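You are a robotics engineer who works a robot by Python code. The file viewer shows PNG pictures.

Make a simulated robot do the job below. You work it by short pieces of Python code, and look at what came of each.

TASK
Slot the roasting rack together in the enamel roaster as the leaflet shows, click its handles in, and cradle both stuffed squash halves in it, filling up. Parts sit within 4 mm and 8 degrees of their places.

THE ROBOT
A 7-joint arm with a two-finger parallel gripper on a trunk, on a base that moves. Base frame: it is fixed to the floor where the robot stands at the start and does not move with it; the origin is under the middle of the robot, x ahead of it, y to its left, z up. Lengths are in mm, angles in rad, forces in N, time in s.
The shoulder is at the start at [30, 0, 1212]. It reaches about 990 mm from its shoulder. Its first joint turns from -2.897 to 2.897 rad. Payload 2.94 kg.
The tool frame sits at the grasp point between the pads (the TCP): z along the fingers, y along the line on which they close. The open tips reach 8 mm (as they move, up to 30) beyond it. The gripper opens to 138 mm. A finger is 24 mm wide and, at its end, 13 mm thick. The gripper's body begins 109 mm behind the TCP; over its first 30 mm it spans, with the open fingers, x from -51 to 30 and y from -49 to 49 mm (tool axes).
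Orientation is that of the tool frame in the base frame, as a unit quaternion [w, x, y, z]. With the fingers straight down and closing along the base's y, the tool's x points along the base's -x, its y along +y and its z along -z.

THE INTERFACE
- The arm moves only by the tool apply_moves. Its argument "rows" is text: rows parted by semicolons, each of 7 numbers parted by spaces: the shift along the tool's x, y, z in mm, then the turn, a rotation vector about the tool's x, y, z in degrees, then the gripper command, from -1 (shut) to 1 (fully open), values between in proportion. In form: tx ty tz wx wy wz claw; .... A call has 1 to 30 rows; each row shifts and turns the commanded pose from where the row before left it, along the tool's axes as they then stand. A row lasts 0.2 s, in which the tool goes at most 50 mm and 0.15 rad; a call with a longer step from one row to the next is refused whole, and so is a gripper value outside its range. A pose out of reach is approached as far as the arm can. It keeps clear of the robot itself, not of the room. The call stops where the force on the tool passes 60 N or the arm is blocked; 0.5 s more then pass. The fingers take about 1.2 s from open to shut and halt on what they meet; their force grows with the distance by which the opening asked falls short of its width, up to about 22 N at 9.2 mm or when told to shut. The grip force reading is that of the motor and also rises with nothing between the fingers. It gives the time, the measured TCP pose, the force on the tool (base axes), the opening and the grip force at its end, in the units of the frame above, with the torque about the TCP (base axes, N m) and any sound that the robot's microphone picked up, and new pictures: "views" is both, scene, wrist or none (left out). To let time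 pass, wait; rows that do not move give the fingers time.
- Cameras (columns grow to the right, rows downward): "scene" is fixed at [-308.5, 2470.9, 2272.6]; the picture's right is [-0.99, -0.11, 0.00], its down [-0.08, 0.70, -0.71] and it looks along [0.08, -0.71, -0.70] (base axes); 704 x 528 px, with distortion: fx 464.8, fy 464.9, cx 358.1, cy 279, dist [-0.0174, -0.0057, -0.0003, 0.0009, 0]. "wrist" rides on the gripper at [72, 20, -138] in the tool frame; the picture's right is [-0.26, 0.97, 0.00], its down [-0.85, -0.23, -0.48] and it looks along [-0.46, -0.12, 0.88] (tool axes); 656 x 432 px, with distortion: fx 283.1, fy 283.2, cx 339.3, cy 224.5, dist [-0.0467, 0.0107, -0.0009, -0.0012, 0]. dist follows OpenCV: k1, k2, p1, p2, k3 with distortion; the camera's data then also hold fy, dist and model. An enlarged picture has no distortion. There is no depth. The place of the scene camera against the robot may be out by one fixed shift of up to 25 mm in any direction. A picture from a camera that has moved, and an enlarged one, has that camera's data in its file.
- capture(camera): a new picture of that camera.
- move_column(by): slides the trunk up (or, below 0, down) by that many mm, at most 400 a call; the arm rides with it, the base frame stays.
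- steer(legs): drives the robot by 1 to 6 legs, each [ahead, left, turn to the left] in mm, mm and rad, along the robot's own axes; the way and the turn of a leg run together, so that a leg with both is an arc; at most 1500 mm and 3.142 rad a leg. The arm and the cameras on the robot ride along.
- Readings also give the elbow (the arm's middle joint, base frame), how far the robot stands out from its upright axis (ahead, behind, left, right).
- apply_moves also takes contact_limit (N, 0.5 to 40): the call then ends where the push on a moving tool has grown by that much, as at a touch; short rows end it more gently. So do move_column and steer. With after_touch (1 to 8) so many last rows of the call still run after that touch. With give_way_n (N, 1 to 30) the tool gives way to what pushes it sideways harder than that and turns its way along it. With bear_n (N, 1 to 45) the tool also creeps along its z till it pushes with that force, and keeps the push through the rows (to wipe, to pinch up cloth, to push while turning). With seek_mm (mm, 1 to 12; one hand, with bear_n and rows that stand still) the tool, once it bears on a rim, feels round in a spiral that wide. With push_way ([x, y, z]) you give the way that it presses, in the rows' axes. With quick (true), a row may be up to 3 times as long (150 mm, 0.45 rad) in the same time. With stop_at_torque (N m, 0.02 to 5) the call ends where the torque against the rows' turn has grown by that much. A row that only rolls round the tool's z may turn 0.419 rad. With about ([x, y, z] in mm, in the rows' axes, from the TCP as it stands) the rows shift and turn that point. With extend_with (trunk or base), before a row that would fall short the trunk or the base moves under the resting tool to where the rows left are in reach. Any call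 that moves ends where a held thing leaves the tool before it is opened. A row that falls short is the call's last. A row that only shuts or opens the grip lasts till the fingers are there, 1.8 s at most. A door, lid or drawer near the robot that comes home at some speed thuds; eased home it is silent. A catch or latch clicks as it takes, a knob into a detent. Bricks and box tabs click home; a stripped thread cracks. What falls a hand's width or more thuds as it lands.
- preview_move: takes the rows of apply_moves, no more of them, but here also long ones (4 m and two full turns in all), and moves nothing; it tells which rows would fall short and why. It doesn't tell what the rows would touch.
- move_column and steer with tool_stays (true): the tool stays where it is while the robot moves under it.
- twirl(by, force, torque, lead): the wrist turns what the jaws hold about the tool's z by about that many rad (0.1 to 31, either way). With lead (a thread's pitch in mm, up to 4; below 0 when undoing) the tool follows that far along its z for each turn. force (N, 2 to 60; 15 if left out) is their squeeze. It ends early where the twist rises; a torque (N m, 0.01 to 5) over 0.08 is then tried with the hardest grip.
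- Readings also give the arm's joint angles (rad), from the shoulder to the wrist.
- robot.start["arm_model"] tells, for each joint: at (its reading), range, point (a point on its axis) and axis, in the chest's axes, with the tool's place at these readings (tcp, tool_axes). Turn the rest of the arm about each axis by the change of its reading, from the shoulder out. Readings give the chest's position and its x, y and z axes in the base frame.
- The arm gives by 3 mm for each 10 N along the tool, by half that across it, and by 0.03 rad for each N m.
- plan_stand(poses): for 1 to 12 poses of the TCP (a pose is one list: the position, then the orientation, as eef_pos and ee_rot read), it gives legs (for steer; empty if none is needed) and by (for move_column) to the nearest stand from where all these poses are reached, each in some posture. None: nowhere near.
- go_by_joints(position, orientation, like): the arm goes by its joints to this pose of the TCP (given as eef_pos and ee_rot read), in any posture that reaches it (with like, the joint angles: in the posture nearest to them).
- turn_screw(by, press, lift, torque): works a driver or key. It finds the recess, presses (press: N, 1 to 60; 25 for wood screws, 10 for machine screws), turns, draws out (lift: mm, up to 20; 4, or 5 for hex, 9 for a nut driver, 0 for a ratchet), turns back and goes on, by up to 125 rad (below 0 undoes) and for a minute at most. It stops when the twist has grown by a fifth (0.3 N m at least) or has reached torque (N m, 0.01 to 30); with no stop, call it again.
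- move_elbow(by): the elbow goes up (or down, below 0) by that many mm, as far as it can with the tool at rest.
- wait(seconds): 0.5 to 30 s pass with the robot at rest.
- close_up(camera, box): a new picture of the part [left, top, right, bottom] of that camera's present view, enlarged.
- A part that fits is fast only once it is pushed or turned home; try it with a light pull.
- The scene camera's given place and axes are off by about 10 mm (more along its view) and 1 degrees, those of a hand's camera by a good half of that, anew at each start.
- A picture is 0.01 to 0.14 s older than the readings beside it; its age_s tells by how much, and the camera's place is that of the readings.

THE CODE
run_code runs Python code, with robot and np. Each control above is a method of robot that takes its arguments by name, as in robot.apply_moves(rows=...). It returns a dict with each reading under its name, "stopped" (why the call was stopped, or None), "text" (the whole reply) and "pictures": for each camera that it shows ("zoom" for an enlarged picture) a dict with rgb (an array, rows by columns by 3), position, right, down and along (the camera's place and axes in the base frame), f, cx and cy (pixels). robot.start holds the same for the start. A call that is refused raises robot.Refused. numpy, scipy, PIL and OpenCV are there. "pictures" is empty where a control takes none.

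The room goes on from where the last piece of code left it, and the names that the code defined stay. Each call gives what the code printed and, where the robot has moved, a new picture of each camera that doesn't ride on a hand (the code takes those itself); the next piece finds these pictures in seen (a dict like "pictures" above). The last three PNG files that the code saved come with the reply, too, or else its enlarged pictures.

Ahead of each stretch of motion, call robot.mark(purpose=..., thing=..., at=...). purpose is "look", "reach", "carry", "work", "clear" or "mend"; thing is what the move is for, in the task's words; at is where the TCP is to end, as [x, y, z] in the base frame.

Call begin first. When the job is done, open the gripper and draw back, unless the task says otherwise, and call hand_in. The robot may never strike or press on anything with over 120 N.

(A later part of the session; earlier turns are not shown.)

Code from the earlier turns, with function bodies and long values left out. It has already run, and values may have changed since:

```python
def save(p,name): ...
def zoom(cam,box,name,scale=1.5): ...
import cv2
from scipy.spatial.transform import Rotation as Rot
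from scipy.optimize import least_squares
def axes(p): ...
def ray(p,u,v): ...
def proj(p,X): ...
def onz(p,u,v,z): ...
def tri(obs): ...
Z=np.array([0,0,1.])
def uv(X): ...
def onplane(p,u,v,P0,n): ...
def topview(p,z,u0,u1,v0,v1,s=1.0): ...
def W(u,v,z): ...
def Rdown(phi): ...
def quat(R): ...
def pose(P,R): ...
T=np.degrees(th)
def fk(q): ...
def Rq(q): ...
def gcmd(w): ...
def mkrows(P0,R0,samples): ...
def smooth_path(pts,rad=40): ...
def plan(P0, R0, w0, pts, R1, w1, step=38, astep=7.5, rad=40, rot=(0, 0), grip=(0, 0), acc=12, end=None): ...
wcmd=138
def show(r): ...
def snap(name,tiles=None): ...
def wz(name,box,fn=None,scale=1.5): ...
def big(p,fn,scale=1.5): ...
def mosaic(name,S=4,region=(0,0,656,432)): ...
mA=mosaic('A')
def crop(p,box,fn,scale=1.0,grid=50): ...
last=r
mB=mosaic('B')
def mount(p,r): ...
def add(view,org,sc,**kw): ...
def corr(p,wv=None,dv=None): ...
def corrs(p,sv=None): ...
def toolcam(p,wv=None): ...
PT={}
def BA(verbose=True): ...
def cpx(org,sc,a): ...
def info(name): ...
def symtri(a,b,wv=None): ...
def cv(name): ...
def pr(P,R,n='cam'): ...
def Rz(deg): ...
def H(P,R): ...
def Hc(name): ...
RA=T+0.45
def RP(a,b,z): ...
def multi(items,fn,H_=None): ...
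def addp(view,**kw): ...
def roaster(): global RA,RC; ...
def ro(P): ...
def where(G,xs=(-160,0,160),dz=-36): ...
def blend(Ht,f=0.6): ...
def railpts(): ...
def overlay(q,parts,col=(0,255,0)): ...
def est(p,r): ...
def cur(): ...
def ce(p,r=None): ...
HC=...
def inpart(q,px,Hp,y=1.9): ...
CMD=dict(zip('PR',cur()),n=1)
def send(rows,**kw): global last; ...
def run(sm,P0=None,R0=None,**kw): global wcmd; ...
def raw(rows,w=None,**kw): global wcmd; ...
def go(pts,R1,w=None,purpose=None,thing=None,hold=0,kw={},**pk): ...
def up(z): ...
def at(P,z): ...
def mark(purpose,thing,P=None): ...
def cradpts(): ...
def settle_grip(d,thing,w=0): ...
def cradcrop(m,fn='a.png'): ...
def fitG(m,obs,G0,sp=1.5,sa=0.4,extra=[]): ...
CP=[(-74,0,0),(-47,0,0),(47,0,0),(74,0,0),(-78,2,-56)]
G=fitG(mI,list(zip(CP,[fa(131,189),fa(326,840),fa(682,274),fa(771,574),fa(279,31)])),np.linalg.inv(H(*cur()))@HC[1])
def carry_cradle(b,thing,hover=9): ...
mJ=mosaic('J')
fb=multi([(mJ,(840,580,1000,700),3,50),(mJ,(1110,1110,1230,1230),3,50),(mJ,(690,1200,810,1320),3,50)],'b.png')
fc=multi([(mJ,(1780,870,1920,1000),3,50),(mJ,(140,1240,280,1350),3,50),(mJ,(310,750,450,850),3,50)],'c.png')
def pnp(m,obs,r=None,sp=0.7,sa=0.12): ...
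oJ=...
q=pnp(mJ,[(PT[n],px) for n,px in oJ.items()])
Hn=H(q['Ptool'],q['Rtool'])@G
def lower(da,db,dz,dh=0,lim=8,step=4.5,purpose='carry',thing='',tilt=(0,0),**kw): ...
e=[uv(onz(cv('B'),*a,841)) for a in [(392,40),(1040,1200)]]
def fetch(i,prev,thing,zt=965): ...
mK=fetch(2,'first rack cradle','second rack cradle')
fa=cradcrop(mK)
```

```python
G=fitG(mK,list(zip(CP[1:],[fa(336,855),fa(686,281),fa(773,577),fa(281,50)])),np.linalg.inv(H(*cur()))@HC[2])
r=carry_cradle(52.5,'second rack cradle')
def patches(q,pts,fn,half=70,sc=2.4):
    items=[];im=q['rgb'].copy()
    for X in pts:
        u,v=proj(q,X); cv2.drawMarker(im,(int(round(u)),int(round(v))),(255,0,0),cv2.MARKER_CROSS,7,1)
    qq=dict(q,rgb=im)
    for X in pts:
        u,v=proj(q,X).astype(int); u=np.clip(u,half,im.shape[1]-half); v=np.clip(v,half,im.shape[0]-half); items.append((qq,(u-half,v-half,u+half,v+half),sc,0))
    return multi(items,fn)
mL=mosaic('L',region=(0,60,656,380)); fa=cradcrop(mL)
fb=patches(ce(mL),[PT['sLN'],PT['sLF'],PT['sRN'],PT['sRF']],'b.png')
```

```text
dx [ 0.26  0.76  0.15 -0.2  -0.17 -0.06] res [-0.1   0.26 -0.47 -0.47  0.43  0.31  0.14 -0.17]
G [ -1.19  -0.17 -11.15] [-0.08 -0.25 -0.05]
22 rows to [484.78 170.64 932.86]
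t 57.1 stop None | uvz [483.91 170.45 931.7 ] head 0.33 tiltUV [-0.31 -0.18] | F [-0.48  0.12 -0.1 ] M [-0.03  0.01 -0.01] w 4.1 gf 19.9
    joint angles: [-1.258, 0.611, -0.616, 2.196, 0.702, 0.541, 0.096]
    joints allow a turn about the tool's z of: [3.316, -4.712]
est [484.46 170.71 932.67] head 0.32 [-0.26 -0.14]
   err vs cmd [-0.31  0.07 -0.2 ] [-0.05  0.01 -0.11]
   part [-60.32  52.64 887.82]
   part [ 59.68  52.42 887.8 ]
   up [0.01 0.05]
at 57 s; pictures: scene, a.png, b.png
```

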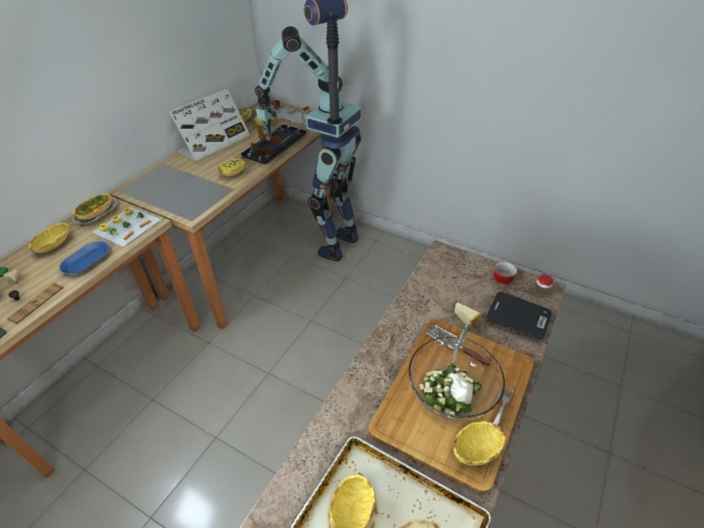

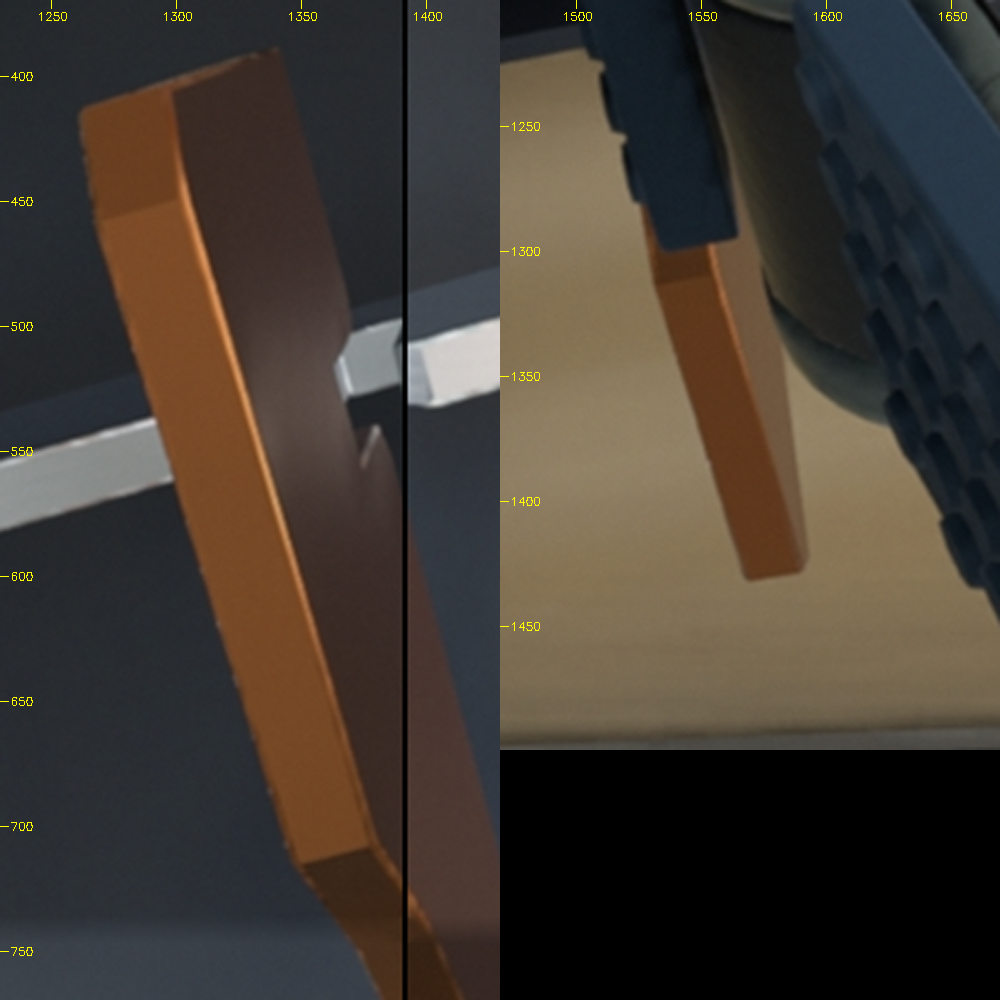

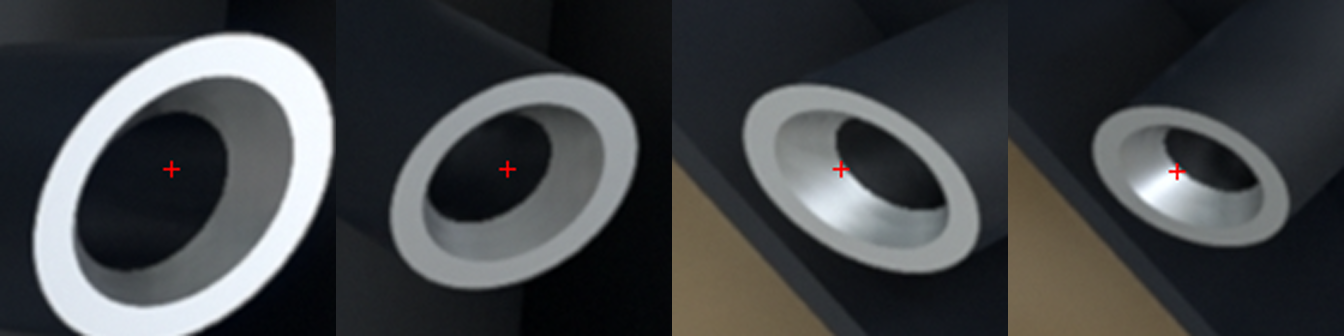

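```python
def seat_cradle(m,obs,b,thing,chk=None):
    q=pnp(m,[(PT[n],px) for n,px in obs.items()]); Hn=H(q['Ptool'],q['Rtool'])@G
    n_,f_=[ro(Hn@[x,0,-56,1]) for x in (-60,60)]; print(n_,f_)
    if chk is not None: print('slot edge',ro(onz(q,*chk,879)))
    c=(n_+f_)/2; dh=np.degrees((0.4-(f_[1]-n_[1]))/120)
    assert abs(c[0])<4 and abs(c[1]-b)<4
    r=lower(-c[0],b-c[1],841-c[2],0.7*dh,thing=thing); where(G,(-60,60),-56); return r
r=seat_cradle(mL,dict(sLN=fb(183,191),sLF=fb(514,181),sRN=fb(862,178),sRF=fb(1191,176)),52.5,'second rack cradle',fa(426,373))
sz=zoom('scene',[236,116,312,170],'b.png')
```

```text
pnp [-1.25 -0.71  0.04] [-0.03  0.02  0.04] res [-0.66 -0.67  0.45  0.7  -0.56 -0.26  0.61  0.01]
[-61.6   51.88 887.89] [ 58.4   51.73 887.82]
slot edge [-60.1  56.5 879. ]
t 60.0 stop stopped in row 11: the force on the tool changed by as much as was asked; the commanded pose now lies on the row's line, as far along as the tool got | uvz [485.49 171.33 889.2 ] head 0.44 tiltUV [-0.34 -0.07] | F [-0.55 -0.23  0.3 ] M [ 0.01 -0.03  0.  ] w 4.1 gf 19.8
    joint angles: [-1.169, 0.716, -0.508, 2.176, 0.819, 0.454, -0.009]
    joints allow a turn about the tool's z of: [3.316, -4.712]
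    stopped in row 11: the force on the tool changed by as much as was asked; the commanded pose now lies on the row's line, as far along as the tool got
est [485.55 171.53 888.64] head 0.50 [-0.29 -0.15]
   err vs cmd [-0.65  0.14  0.  ] [-0.06  0.03 -0.09]
   part [-59.24  53.26 843.82]
   part [ 60.76  53.41 843.74]
   up [0.04 0.07]
at 60 s; pictures: scene, b.png
```

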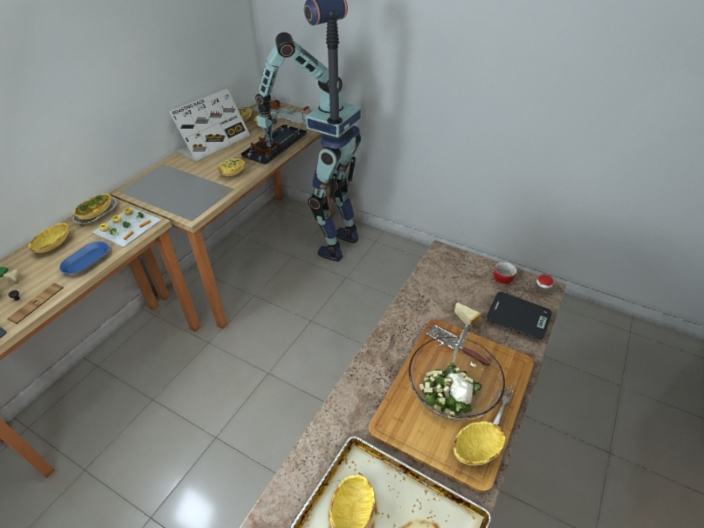

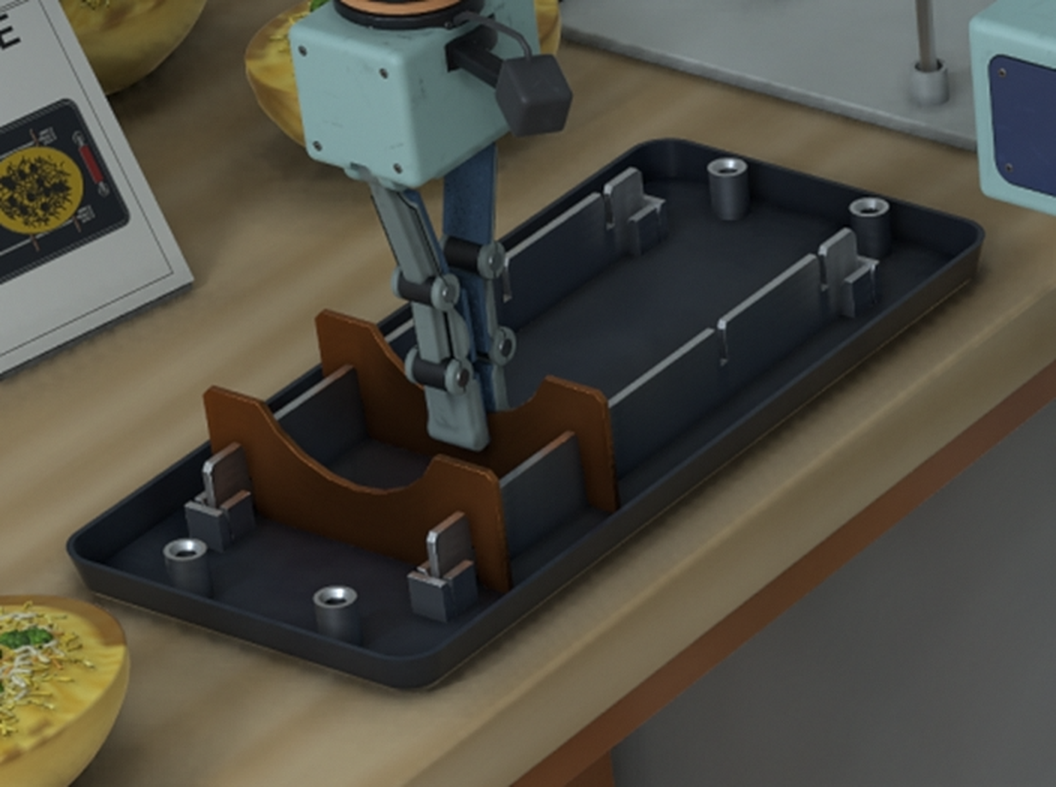

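```python
mK=fetch(3,'second rack cradle','third rack cradle'); fa=cradcrop(mK)
```

```text
t 60.6 stop None | uvz [485.4  171.29 889.2 ] head 0.44 tiltUV [-0.34 -0.07] | F [ 0.27 -0.65 -0.1 ] M [ 0.02 -0.   -0.01] w 16.1 gf 0.0
    mean force: [0.02, 0.12, -0.11]
    joint angles: [-1.169, 0.716, -0.508, 2.176, 0.819, 0.454, -0.009]
    joints allow a turn about the tool's z of: [3.316, -4.712]
est [485.49 171.51 888.63] head 0.50 [-0.29 -0.15]
   err vs cmd [-0.39  0.05 -0.01] [-0.05  0.03 -0.07]
23 rows to [ 839.68 -274.29  893.  ]
t 65.6 stop None | uvz [ 839.55 -273.93  893.4 ] head 0.44 tiltUV [-0.09 -0.14] | F [-0.55  0.53 -0.1 ] M [0.01 0.04 0.01] w 16.1 gf 0.0
    joint angles: [0.044, 1.286, -0.611, 0.873, 0.649, 1.133, -0.56]
    joints allow a turn about the tool's z of: [3.665, -2.793]
est [ 839.67 -274.99  893.21] head 0.44 [-0.03 -0.17]
   err vs cmd [-0.01 -0.71  0.26] [-0.18  0.02 -0.18]
left to go [ 0.01  0.69 -0.21]
t 66.4 stop None | uvz [ 839.78 -273.73  893.5 ] head 0.44 tiltUV [ 0.05 -0.22] | F [ 1.24 -0.89 -0.1 ] M [-0.01 -0.   -0.02] w 4.1 gf 20.4
    mean force: [0.31, -0.27, 0.16]
    joint angles: [0.044, 1.286, -0.611, 0.873, 0.649, 1.133, -0.56]
    joints allow a turn about the tool's z of: [3.665, -2.793]
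est [ 839.8  -274.95  893.21] head 0.44 [ 0.02 -0.2 ]
   err vs cmd [ 0.13 -0.32  0.13] [-0.17 -0.03 -0.14]
at 66 s; pictures: scene, a.png
```

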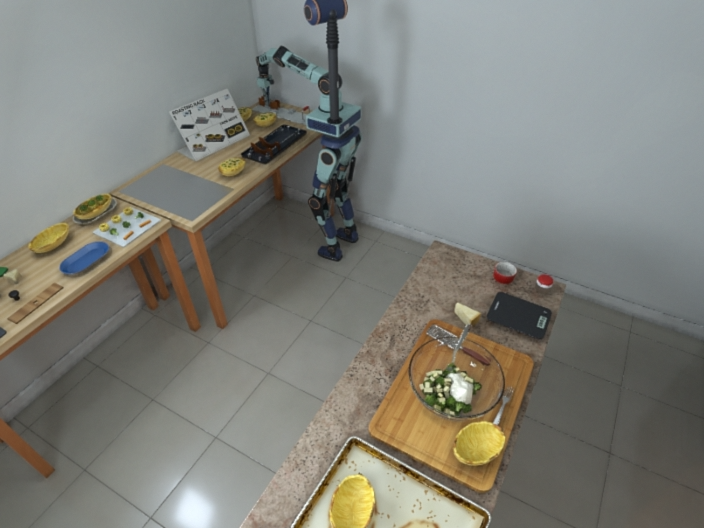

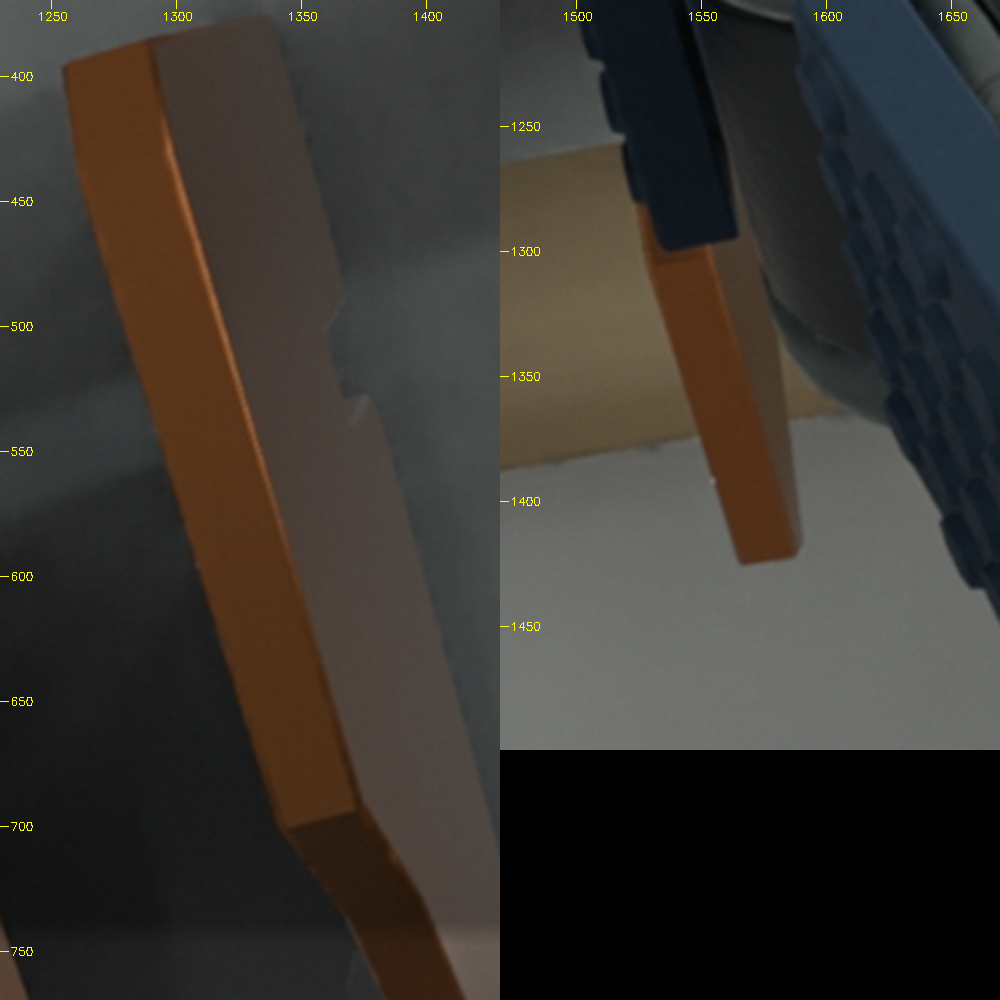

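```python
G=fitG(mK,list(zip(CP[1:],[fa(321,819),fa(680,262),fa(769,560),fa(274,14)])),np.linalg.inv(H(*cur()))@HC[3])
def carry_cradle(b,thing,hover=9):
    Ht=H(RP(0.8,b+0.6,879+56+hover),Rz(RA+0.15))@np.linalg.inv(G); Pt=Ht[:3,3]
    r=go([up(985),at(Pt,980),Pt],Ht[:3,:3],0,'carry',thing,rad=[25,35],rot=(70,40),acc=10,end=6)
    where(G,(-60,60),-56); return r
r=carry_cradle(-53.6,'third rack cradle')
mL=mosaic('M',region=(0,60,656,380)); fa=cradcrop(mL)
fb=patches(ce(mL),[PT['kRN3'],PT['sLF'],PT['sRN'],PT['sRF']],'b.png')
```

```text
dx [ 0.03 -0.64  0.47  0.17 -0.21 -0.05] res [ 0.26  0.22 -0.37 -0.56  0.29  0.4  -0.2  -0.13]
G [  0.58  -0.21 -11.34] [-0.37 -0.19 -0.13]
21 rows to [488.23  65.15 932.66]
t 71.0 stop None | uvz [487.68  65.04 931.8 ] head 0.55 tiltUV [-0.13 -0.5 ] | F [-0.65  0.27 -0.9 ] M [-0.01 -0.01 -0.01] w 4.1 gf 20.4
    joint angles: [-1.018, 0.52, -0.593, 2.377, 0.717, 0.426, -0.197]
    joints allow a turn about the tool's z of: [3.665, -4.538]
est [487.83  64.99 931.68] head 0.51 [-0.16 -0.55]
   err vs cmd [-0.4  -0.16 -0.97] [-0.18 -0.03  0.01]
   part [-59.58 -53.47 886.99]
   part [ 60.42 -53.14 887.05]
   up [-0.03  0.18]
at 71 s; pictures: scene, a.png, b.png
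```

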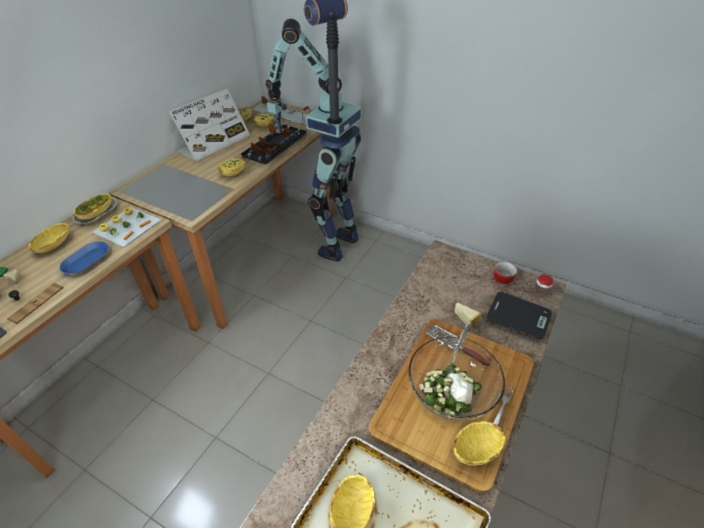

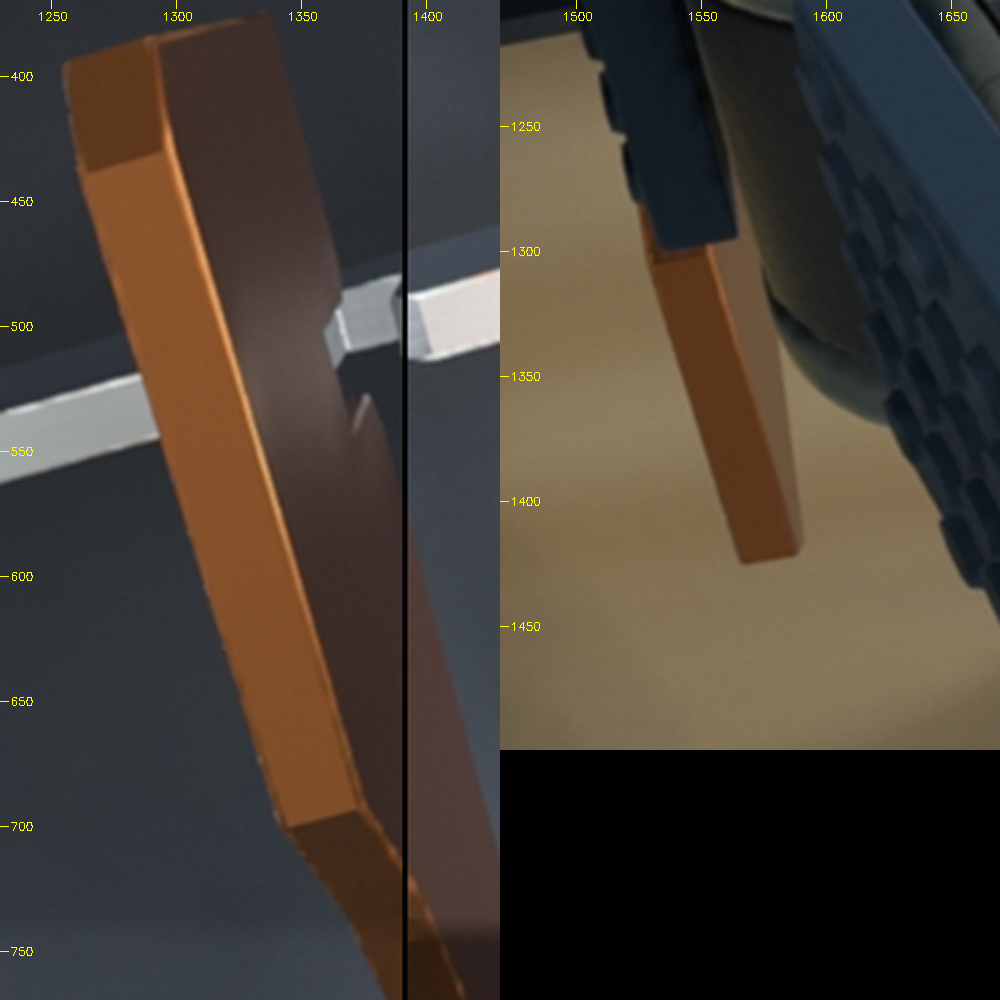

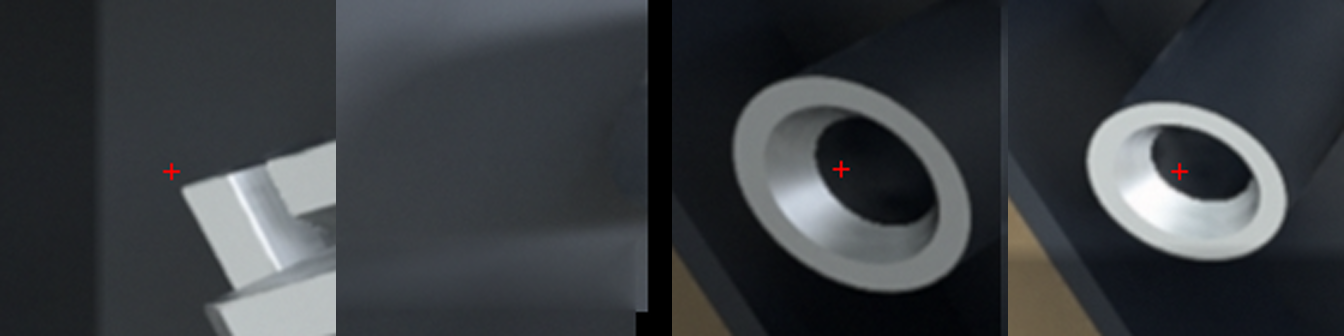

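```python
r=seat_cradle(mL,dict(kRN3=fb(181,188),sRN=fb(852,184),sRF=fb(1187,181)),-53.6,'third rack cradle',fa(424,323))
sz=zoom('scene',[236,116,312,170],'b.png')
```

```text
pnp [-1.07 -0.11  0.05] [-0.01  0.03 -0.07] res [-0.   -0.28 -0.11 -0.09 -0.04  0.05]
[-60.67 -53.5  887.07] [ 59.33 -53.32 887.07]
slot edge [-60.26 -48.34 879.  ]
t 74.0 stop stopped in row 11: the force on the tool changed by as much as was asked; the commanded pose now lies on the row's line, as far along as the tool got | uvz [488.78  64.74 887.7 ] head 0.55 tiltUV [-0.02 -0.47] | F [-0.62  0.18  0.  ] M [ 0.03 -0.03  0.02] w 4.1 gf 20.5
    joint angles: [-0.855, 0.621, -0.41, 2.363, 0.853, 0.304, -0.328]
    joints allow a turn about the tool's z of: [3.665, -4.538]
    stopped in row 11: the force on the tool changed by as much as was asked; the commanded pose now lies on the row's line, as far along as the tool got
est [488.58  65.08 888.41] head 0.48 [-0.09 -0.5 ]
   err vs cmd [-0.13  0.21  0.  ] [-0.1  -0.09 -0.09]
   part [-58.78 -53.31 843.65]
   part [ 61.22 -53.03 843.85]
   up [-0.1   0.13]
at 74 s; pictures: scene, b.png
```

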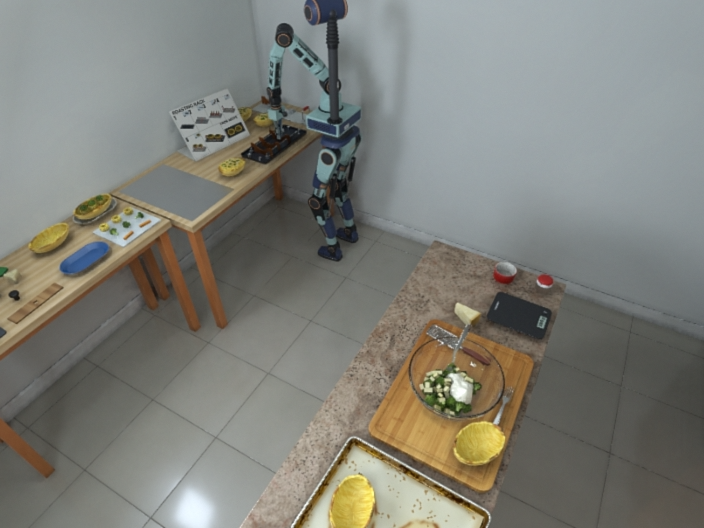

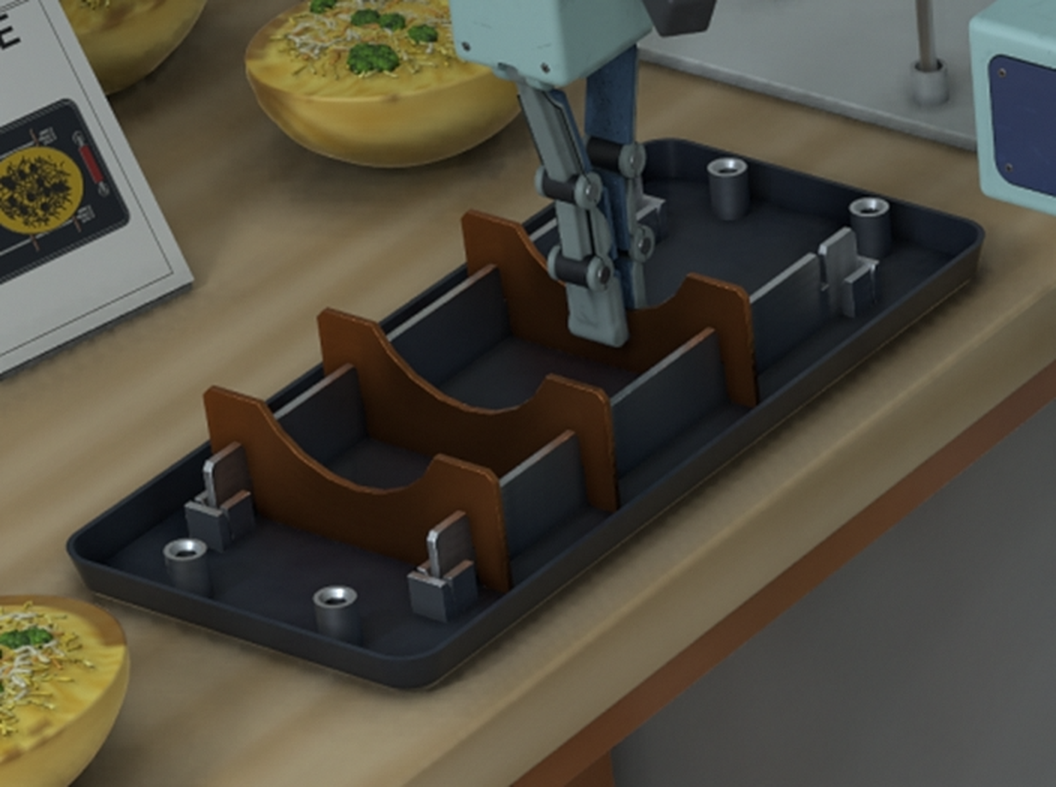

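```python
HC[4][:3,3]+=W(0,-0.5,0)
mK=fetch(4,'third rack cradle','fourth rack cradle'); fa=cradcrop(mK)
```

```text
t 74.6 stop None | uvz [488.73  64.61 887.6 ] head 0.55 tiltUV [-0.02 -0.47] | F [-0.61 -0.36  0.1 ] M [-0.02  0.01 -0.02] w 16.0 gf 0.1
    mean force: [-0.24, 0.17, 0.22]
    joint angles: [-0.855, 0.623, -0.41, 2.363, 0.853, 0.304, -0.328]
    joints allow a turn about the tool's z of: [3.665, -4.538]
est [488.43  64.83 888.17] head 0.48 [-0.11 -0.53]
   err vs cmd [-0.22 -0.15 -0.24] [-0.11 -0.05 -0.08]
21 rows to [ 840.   -307.81  893.  ]
t 79.2 stop None | uvz [ 839.21 -308.11  891.5 ] head 0.44 tiltUV [-0.09 -0.14] | F [1.01 0.42 0.  ] M [ 0.02 -0.02  0.  ] w 16.0 gf 0.0
    joint angles: [0.127, 1.323, -0.586, 0.77, 0.618, 1.176, -0.569]
    joints allow a turn about the tool's z of: [3.665, -2.618]
est [ 838.78 -308.64  892.26] head 0.47 [-0.16 -0.09]
   err vs cmd [-1.24 -0.84 -0.76] [-0.08  0.16 -0.15]
left to go [1.22 0.83 0.74]
t 79.9 stop None | uvz [ 841.38 -307.85  893.6 ] head 0.44 tiltUV [-0.09 -0.14] | F [-0.21 -1.06  0.1 ] M [0.   0.07 0.  ] w 4.1 gf 19.8
    joint angles: [0.126, 1.323, -0.586, 0.764, 0.618, 1.18, -0.565]
    joints allow a turn about the tool's z of: [3.665, -2.618]
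est [ 840.72 -308.01  894.2 ] head 0.50 [-0.09 -0.11]
   err vs cmd [ 0.11 -0.62  1.32] [-0.09  0.06 -0.1 ]
at 80 s; pictures: scene, a.png
```

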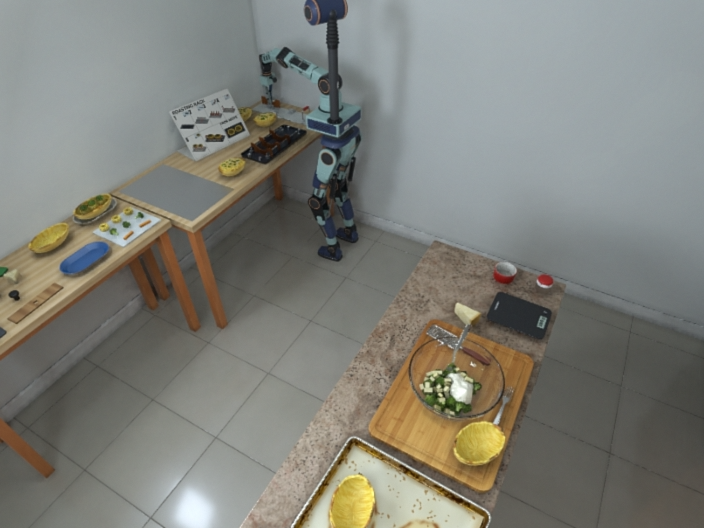

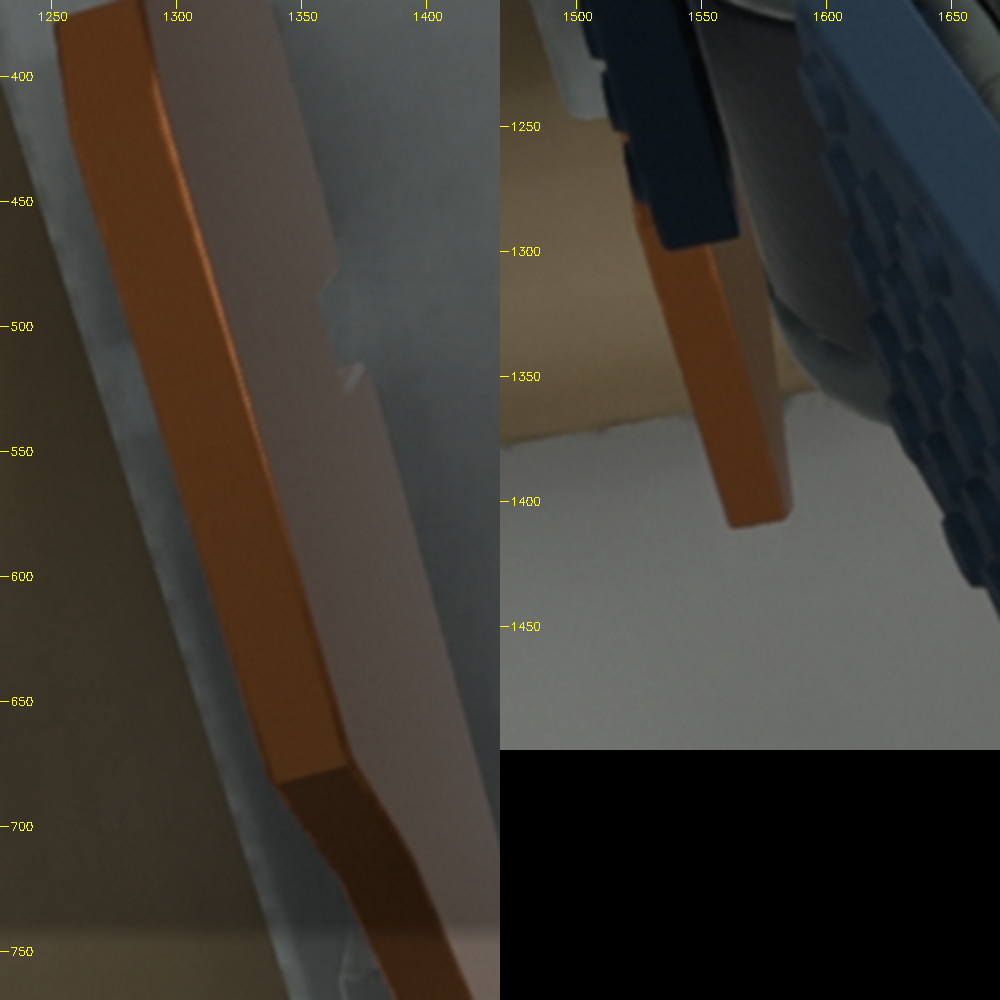

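```python
G=fitG(mK,[(CP[1],fa(312,774)),(CP[3],fa(759,524)),((-78,-2,-4),fa(52,22))],np.linalg.inv(H(*cur()))@HC[4])
r=carry_cradle(-133.4,'fourth rack cradle')
mL=mosaic('N',region=(0,0,656,432)); fa=cradcrop(mL)
fb=patches(ce(mL),[PT['kRN3'],PT['kRF4'],PT['sRN'],PT['sRF']],'b.png'); big(mL,'c.png',0.5)
```

```text
dx [-1.01 -0.31 -0.09  0.02 -0.09 -0.08] res [ 0.22  0.04 -0.02 -0.03 -0.16  0.02]
G [ 2.25 -0.32 -9.77] [-0.13 -0.18 -0.04]
20 rows to [490.57 -14.48 934.22]
t 84.3 stop None | uvz [490.7 -15.  933. ] head 0.44 tiltUV [-0.09 -0.14] | F [ 0.69 -0.36 -1.  ] M [-0.01 -0.01  0.01] w 4.1 gf 19.9
    joint angles: [-0.749, 0.457, -0.559, 2.461, 0.702, 0.368, -0.442]
    joints allow a turn about the tool's z of: [4.014, -4.363]
est [489.15 -15.16 934.3 ] head 0.43 [-0.09 -0.11]
   err vs cmd [-1.41 -0.68  0.07] [ 0.01 -0.09 -0.16]
   part [ -60.55 -133.45  887.98]
   part [  59.45 -133.46  888.17]
   up [-0.09 -0.02]
at 84 s; pictures: scene, a.png, b.png, c.png
```

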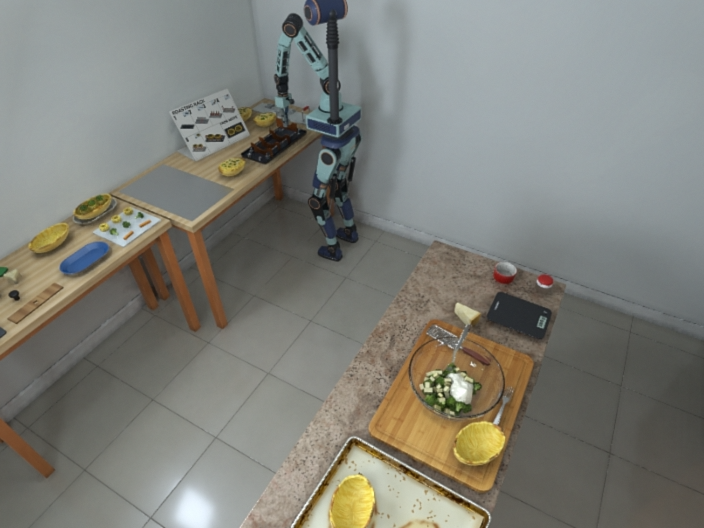

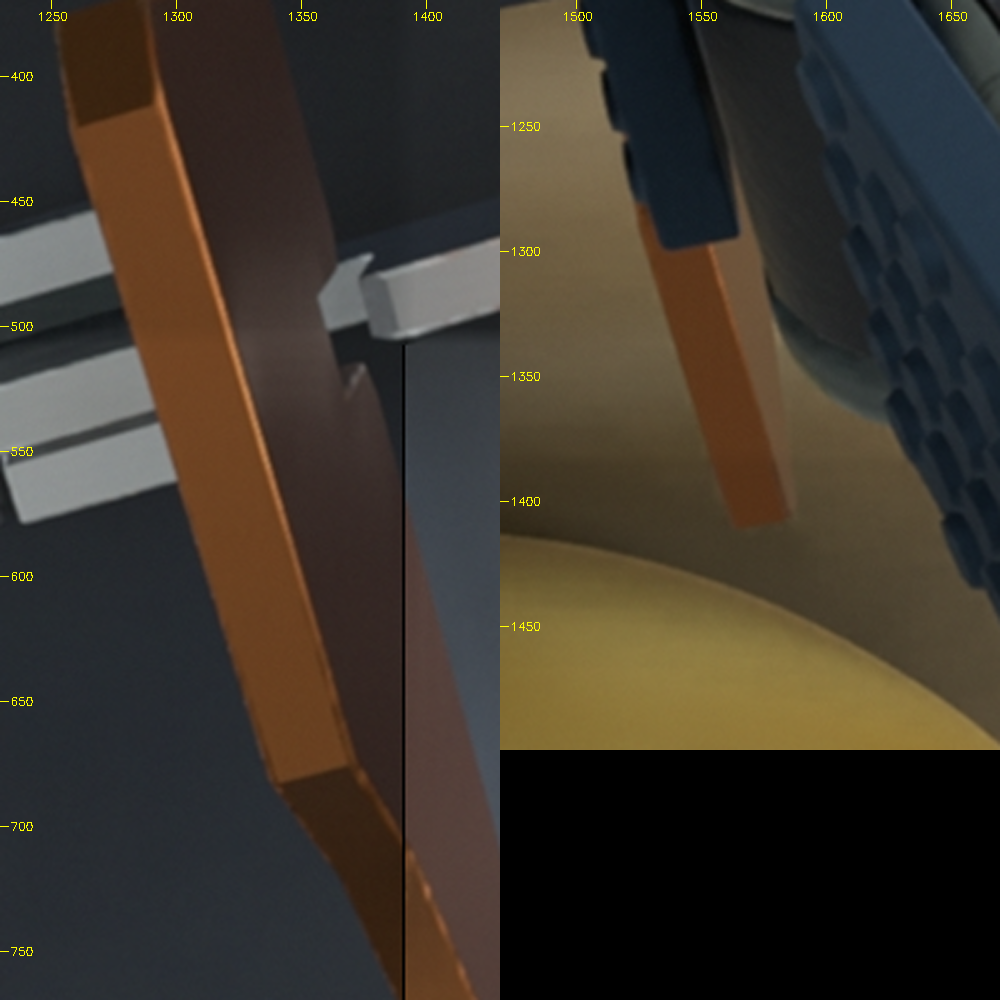

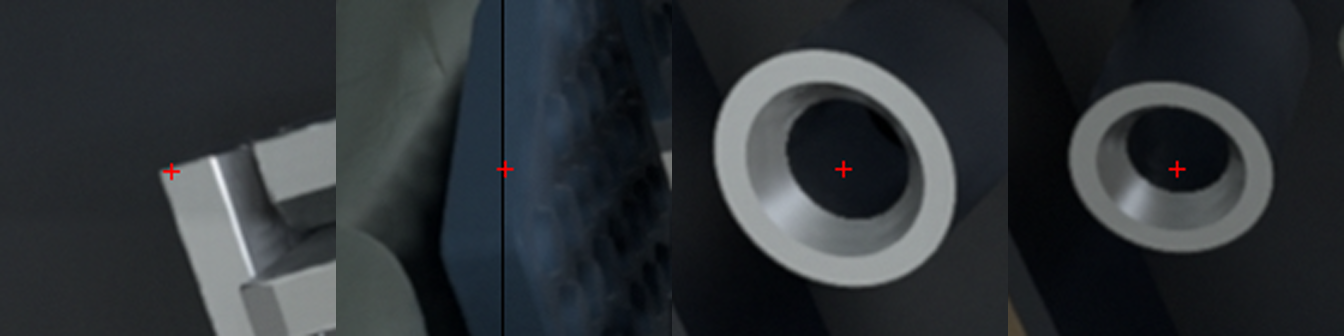

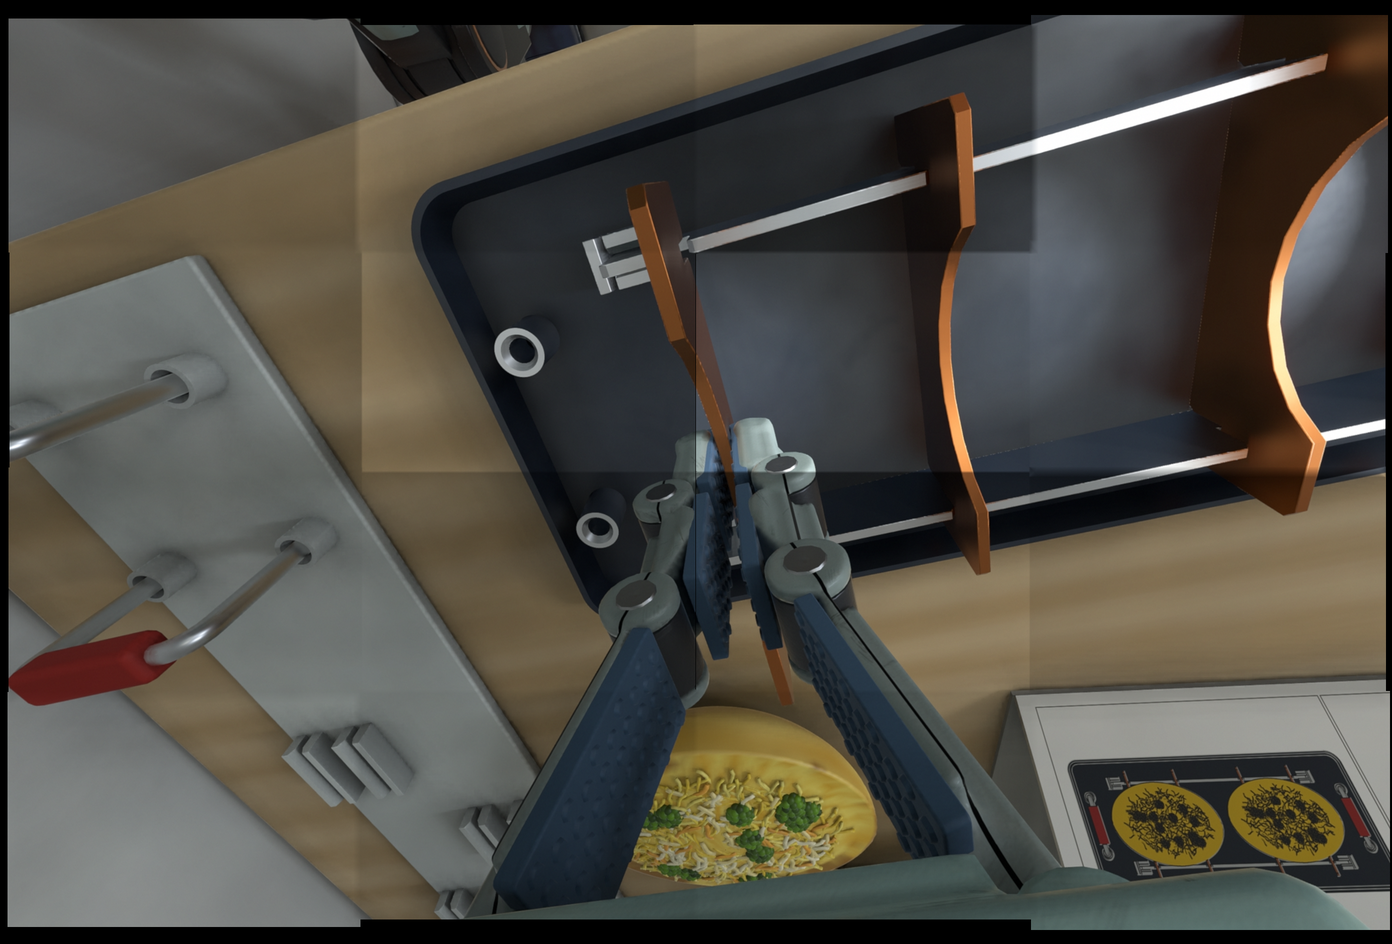

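```python
oN=dict(kRN3=fb(159,172),sRN=fb(835,168),sRF=fb(1171,167))
qN=pnp(mL,[(PT[n],px) for n,px in oN.items()])
r=seat_cradle(mL,oN,-133.1,'fourth rack cradle',fa(388,307))
sz=zoom('scene',[236,116,312,170],'b.png')
fa=multi([(qN,(0,1000,700,1450),1.6,50)],'a.png')
fc=multi([(mB,(800,230,1270,450),1.6,50),(mA,(10,330,570,800),1.3,50)],'c.png')
```

```text
pnp [0.14 0.71 0.33] [ 0.01 -0.02 -0.03] res [ 0.56 -0.5  -0.27  0.39 -0.08  0.23]
pnp [0.14 0.71 0.33] [ 0.01 -0.02 -0.03] res [ 0.56 -0.5  -0.27  0.39 -0.08  0.23]
[ -60.39 -132.7   888.3 ] [  59.61 -132.78  888.52]
slot edge [ -59.48 -129.35  879.  ]
t 87.3 stop stopped in row 11: the force on the tool changed by as much as was asked; the commanded pose now lies on the row's line, as far along as the tool got | uvz [491.17 -15.34 890.  ] head 0.69 tiltUV [-0.14  0.09] | F [0.06 0.89 1.3 ] M [ 0.06  0.1  -0.04] w 4.1 gf 20.3
    joint angles: [-0.527, 0.572, -0.319, 2.447, 0.867, 0.227, -0.614]
    joints allow a turn about the tool's z of: [4.014, -4.363]
    stopped in row 11: the force on the tool changed by as much as was asked; the commanded pose now lies on the row's line, as far along as the tool got
est [490.37 -15.85 890.73] head 0.66 [-0.16  0.06]
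   err vs cmd [ 0.12 -0.66  0.  ] [ 0.19  0.   -0.05]
   part [ -59.4  -134.26  844.49]
   part [  60.6  -133.77  844.53]
   up [-0.02 -0.19]
at 87 s; pictures: scene, b.png, a.png, c.png
```

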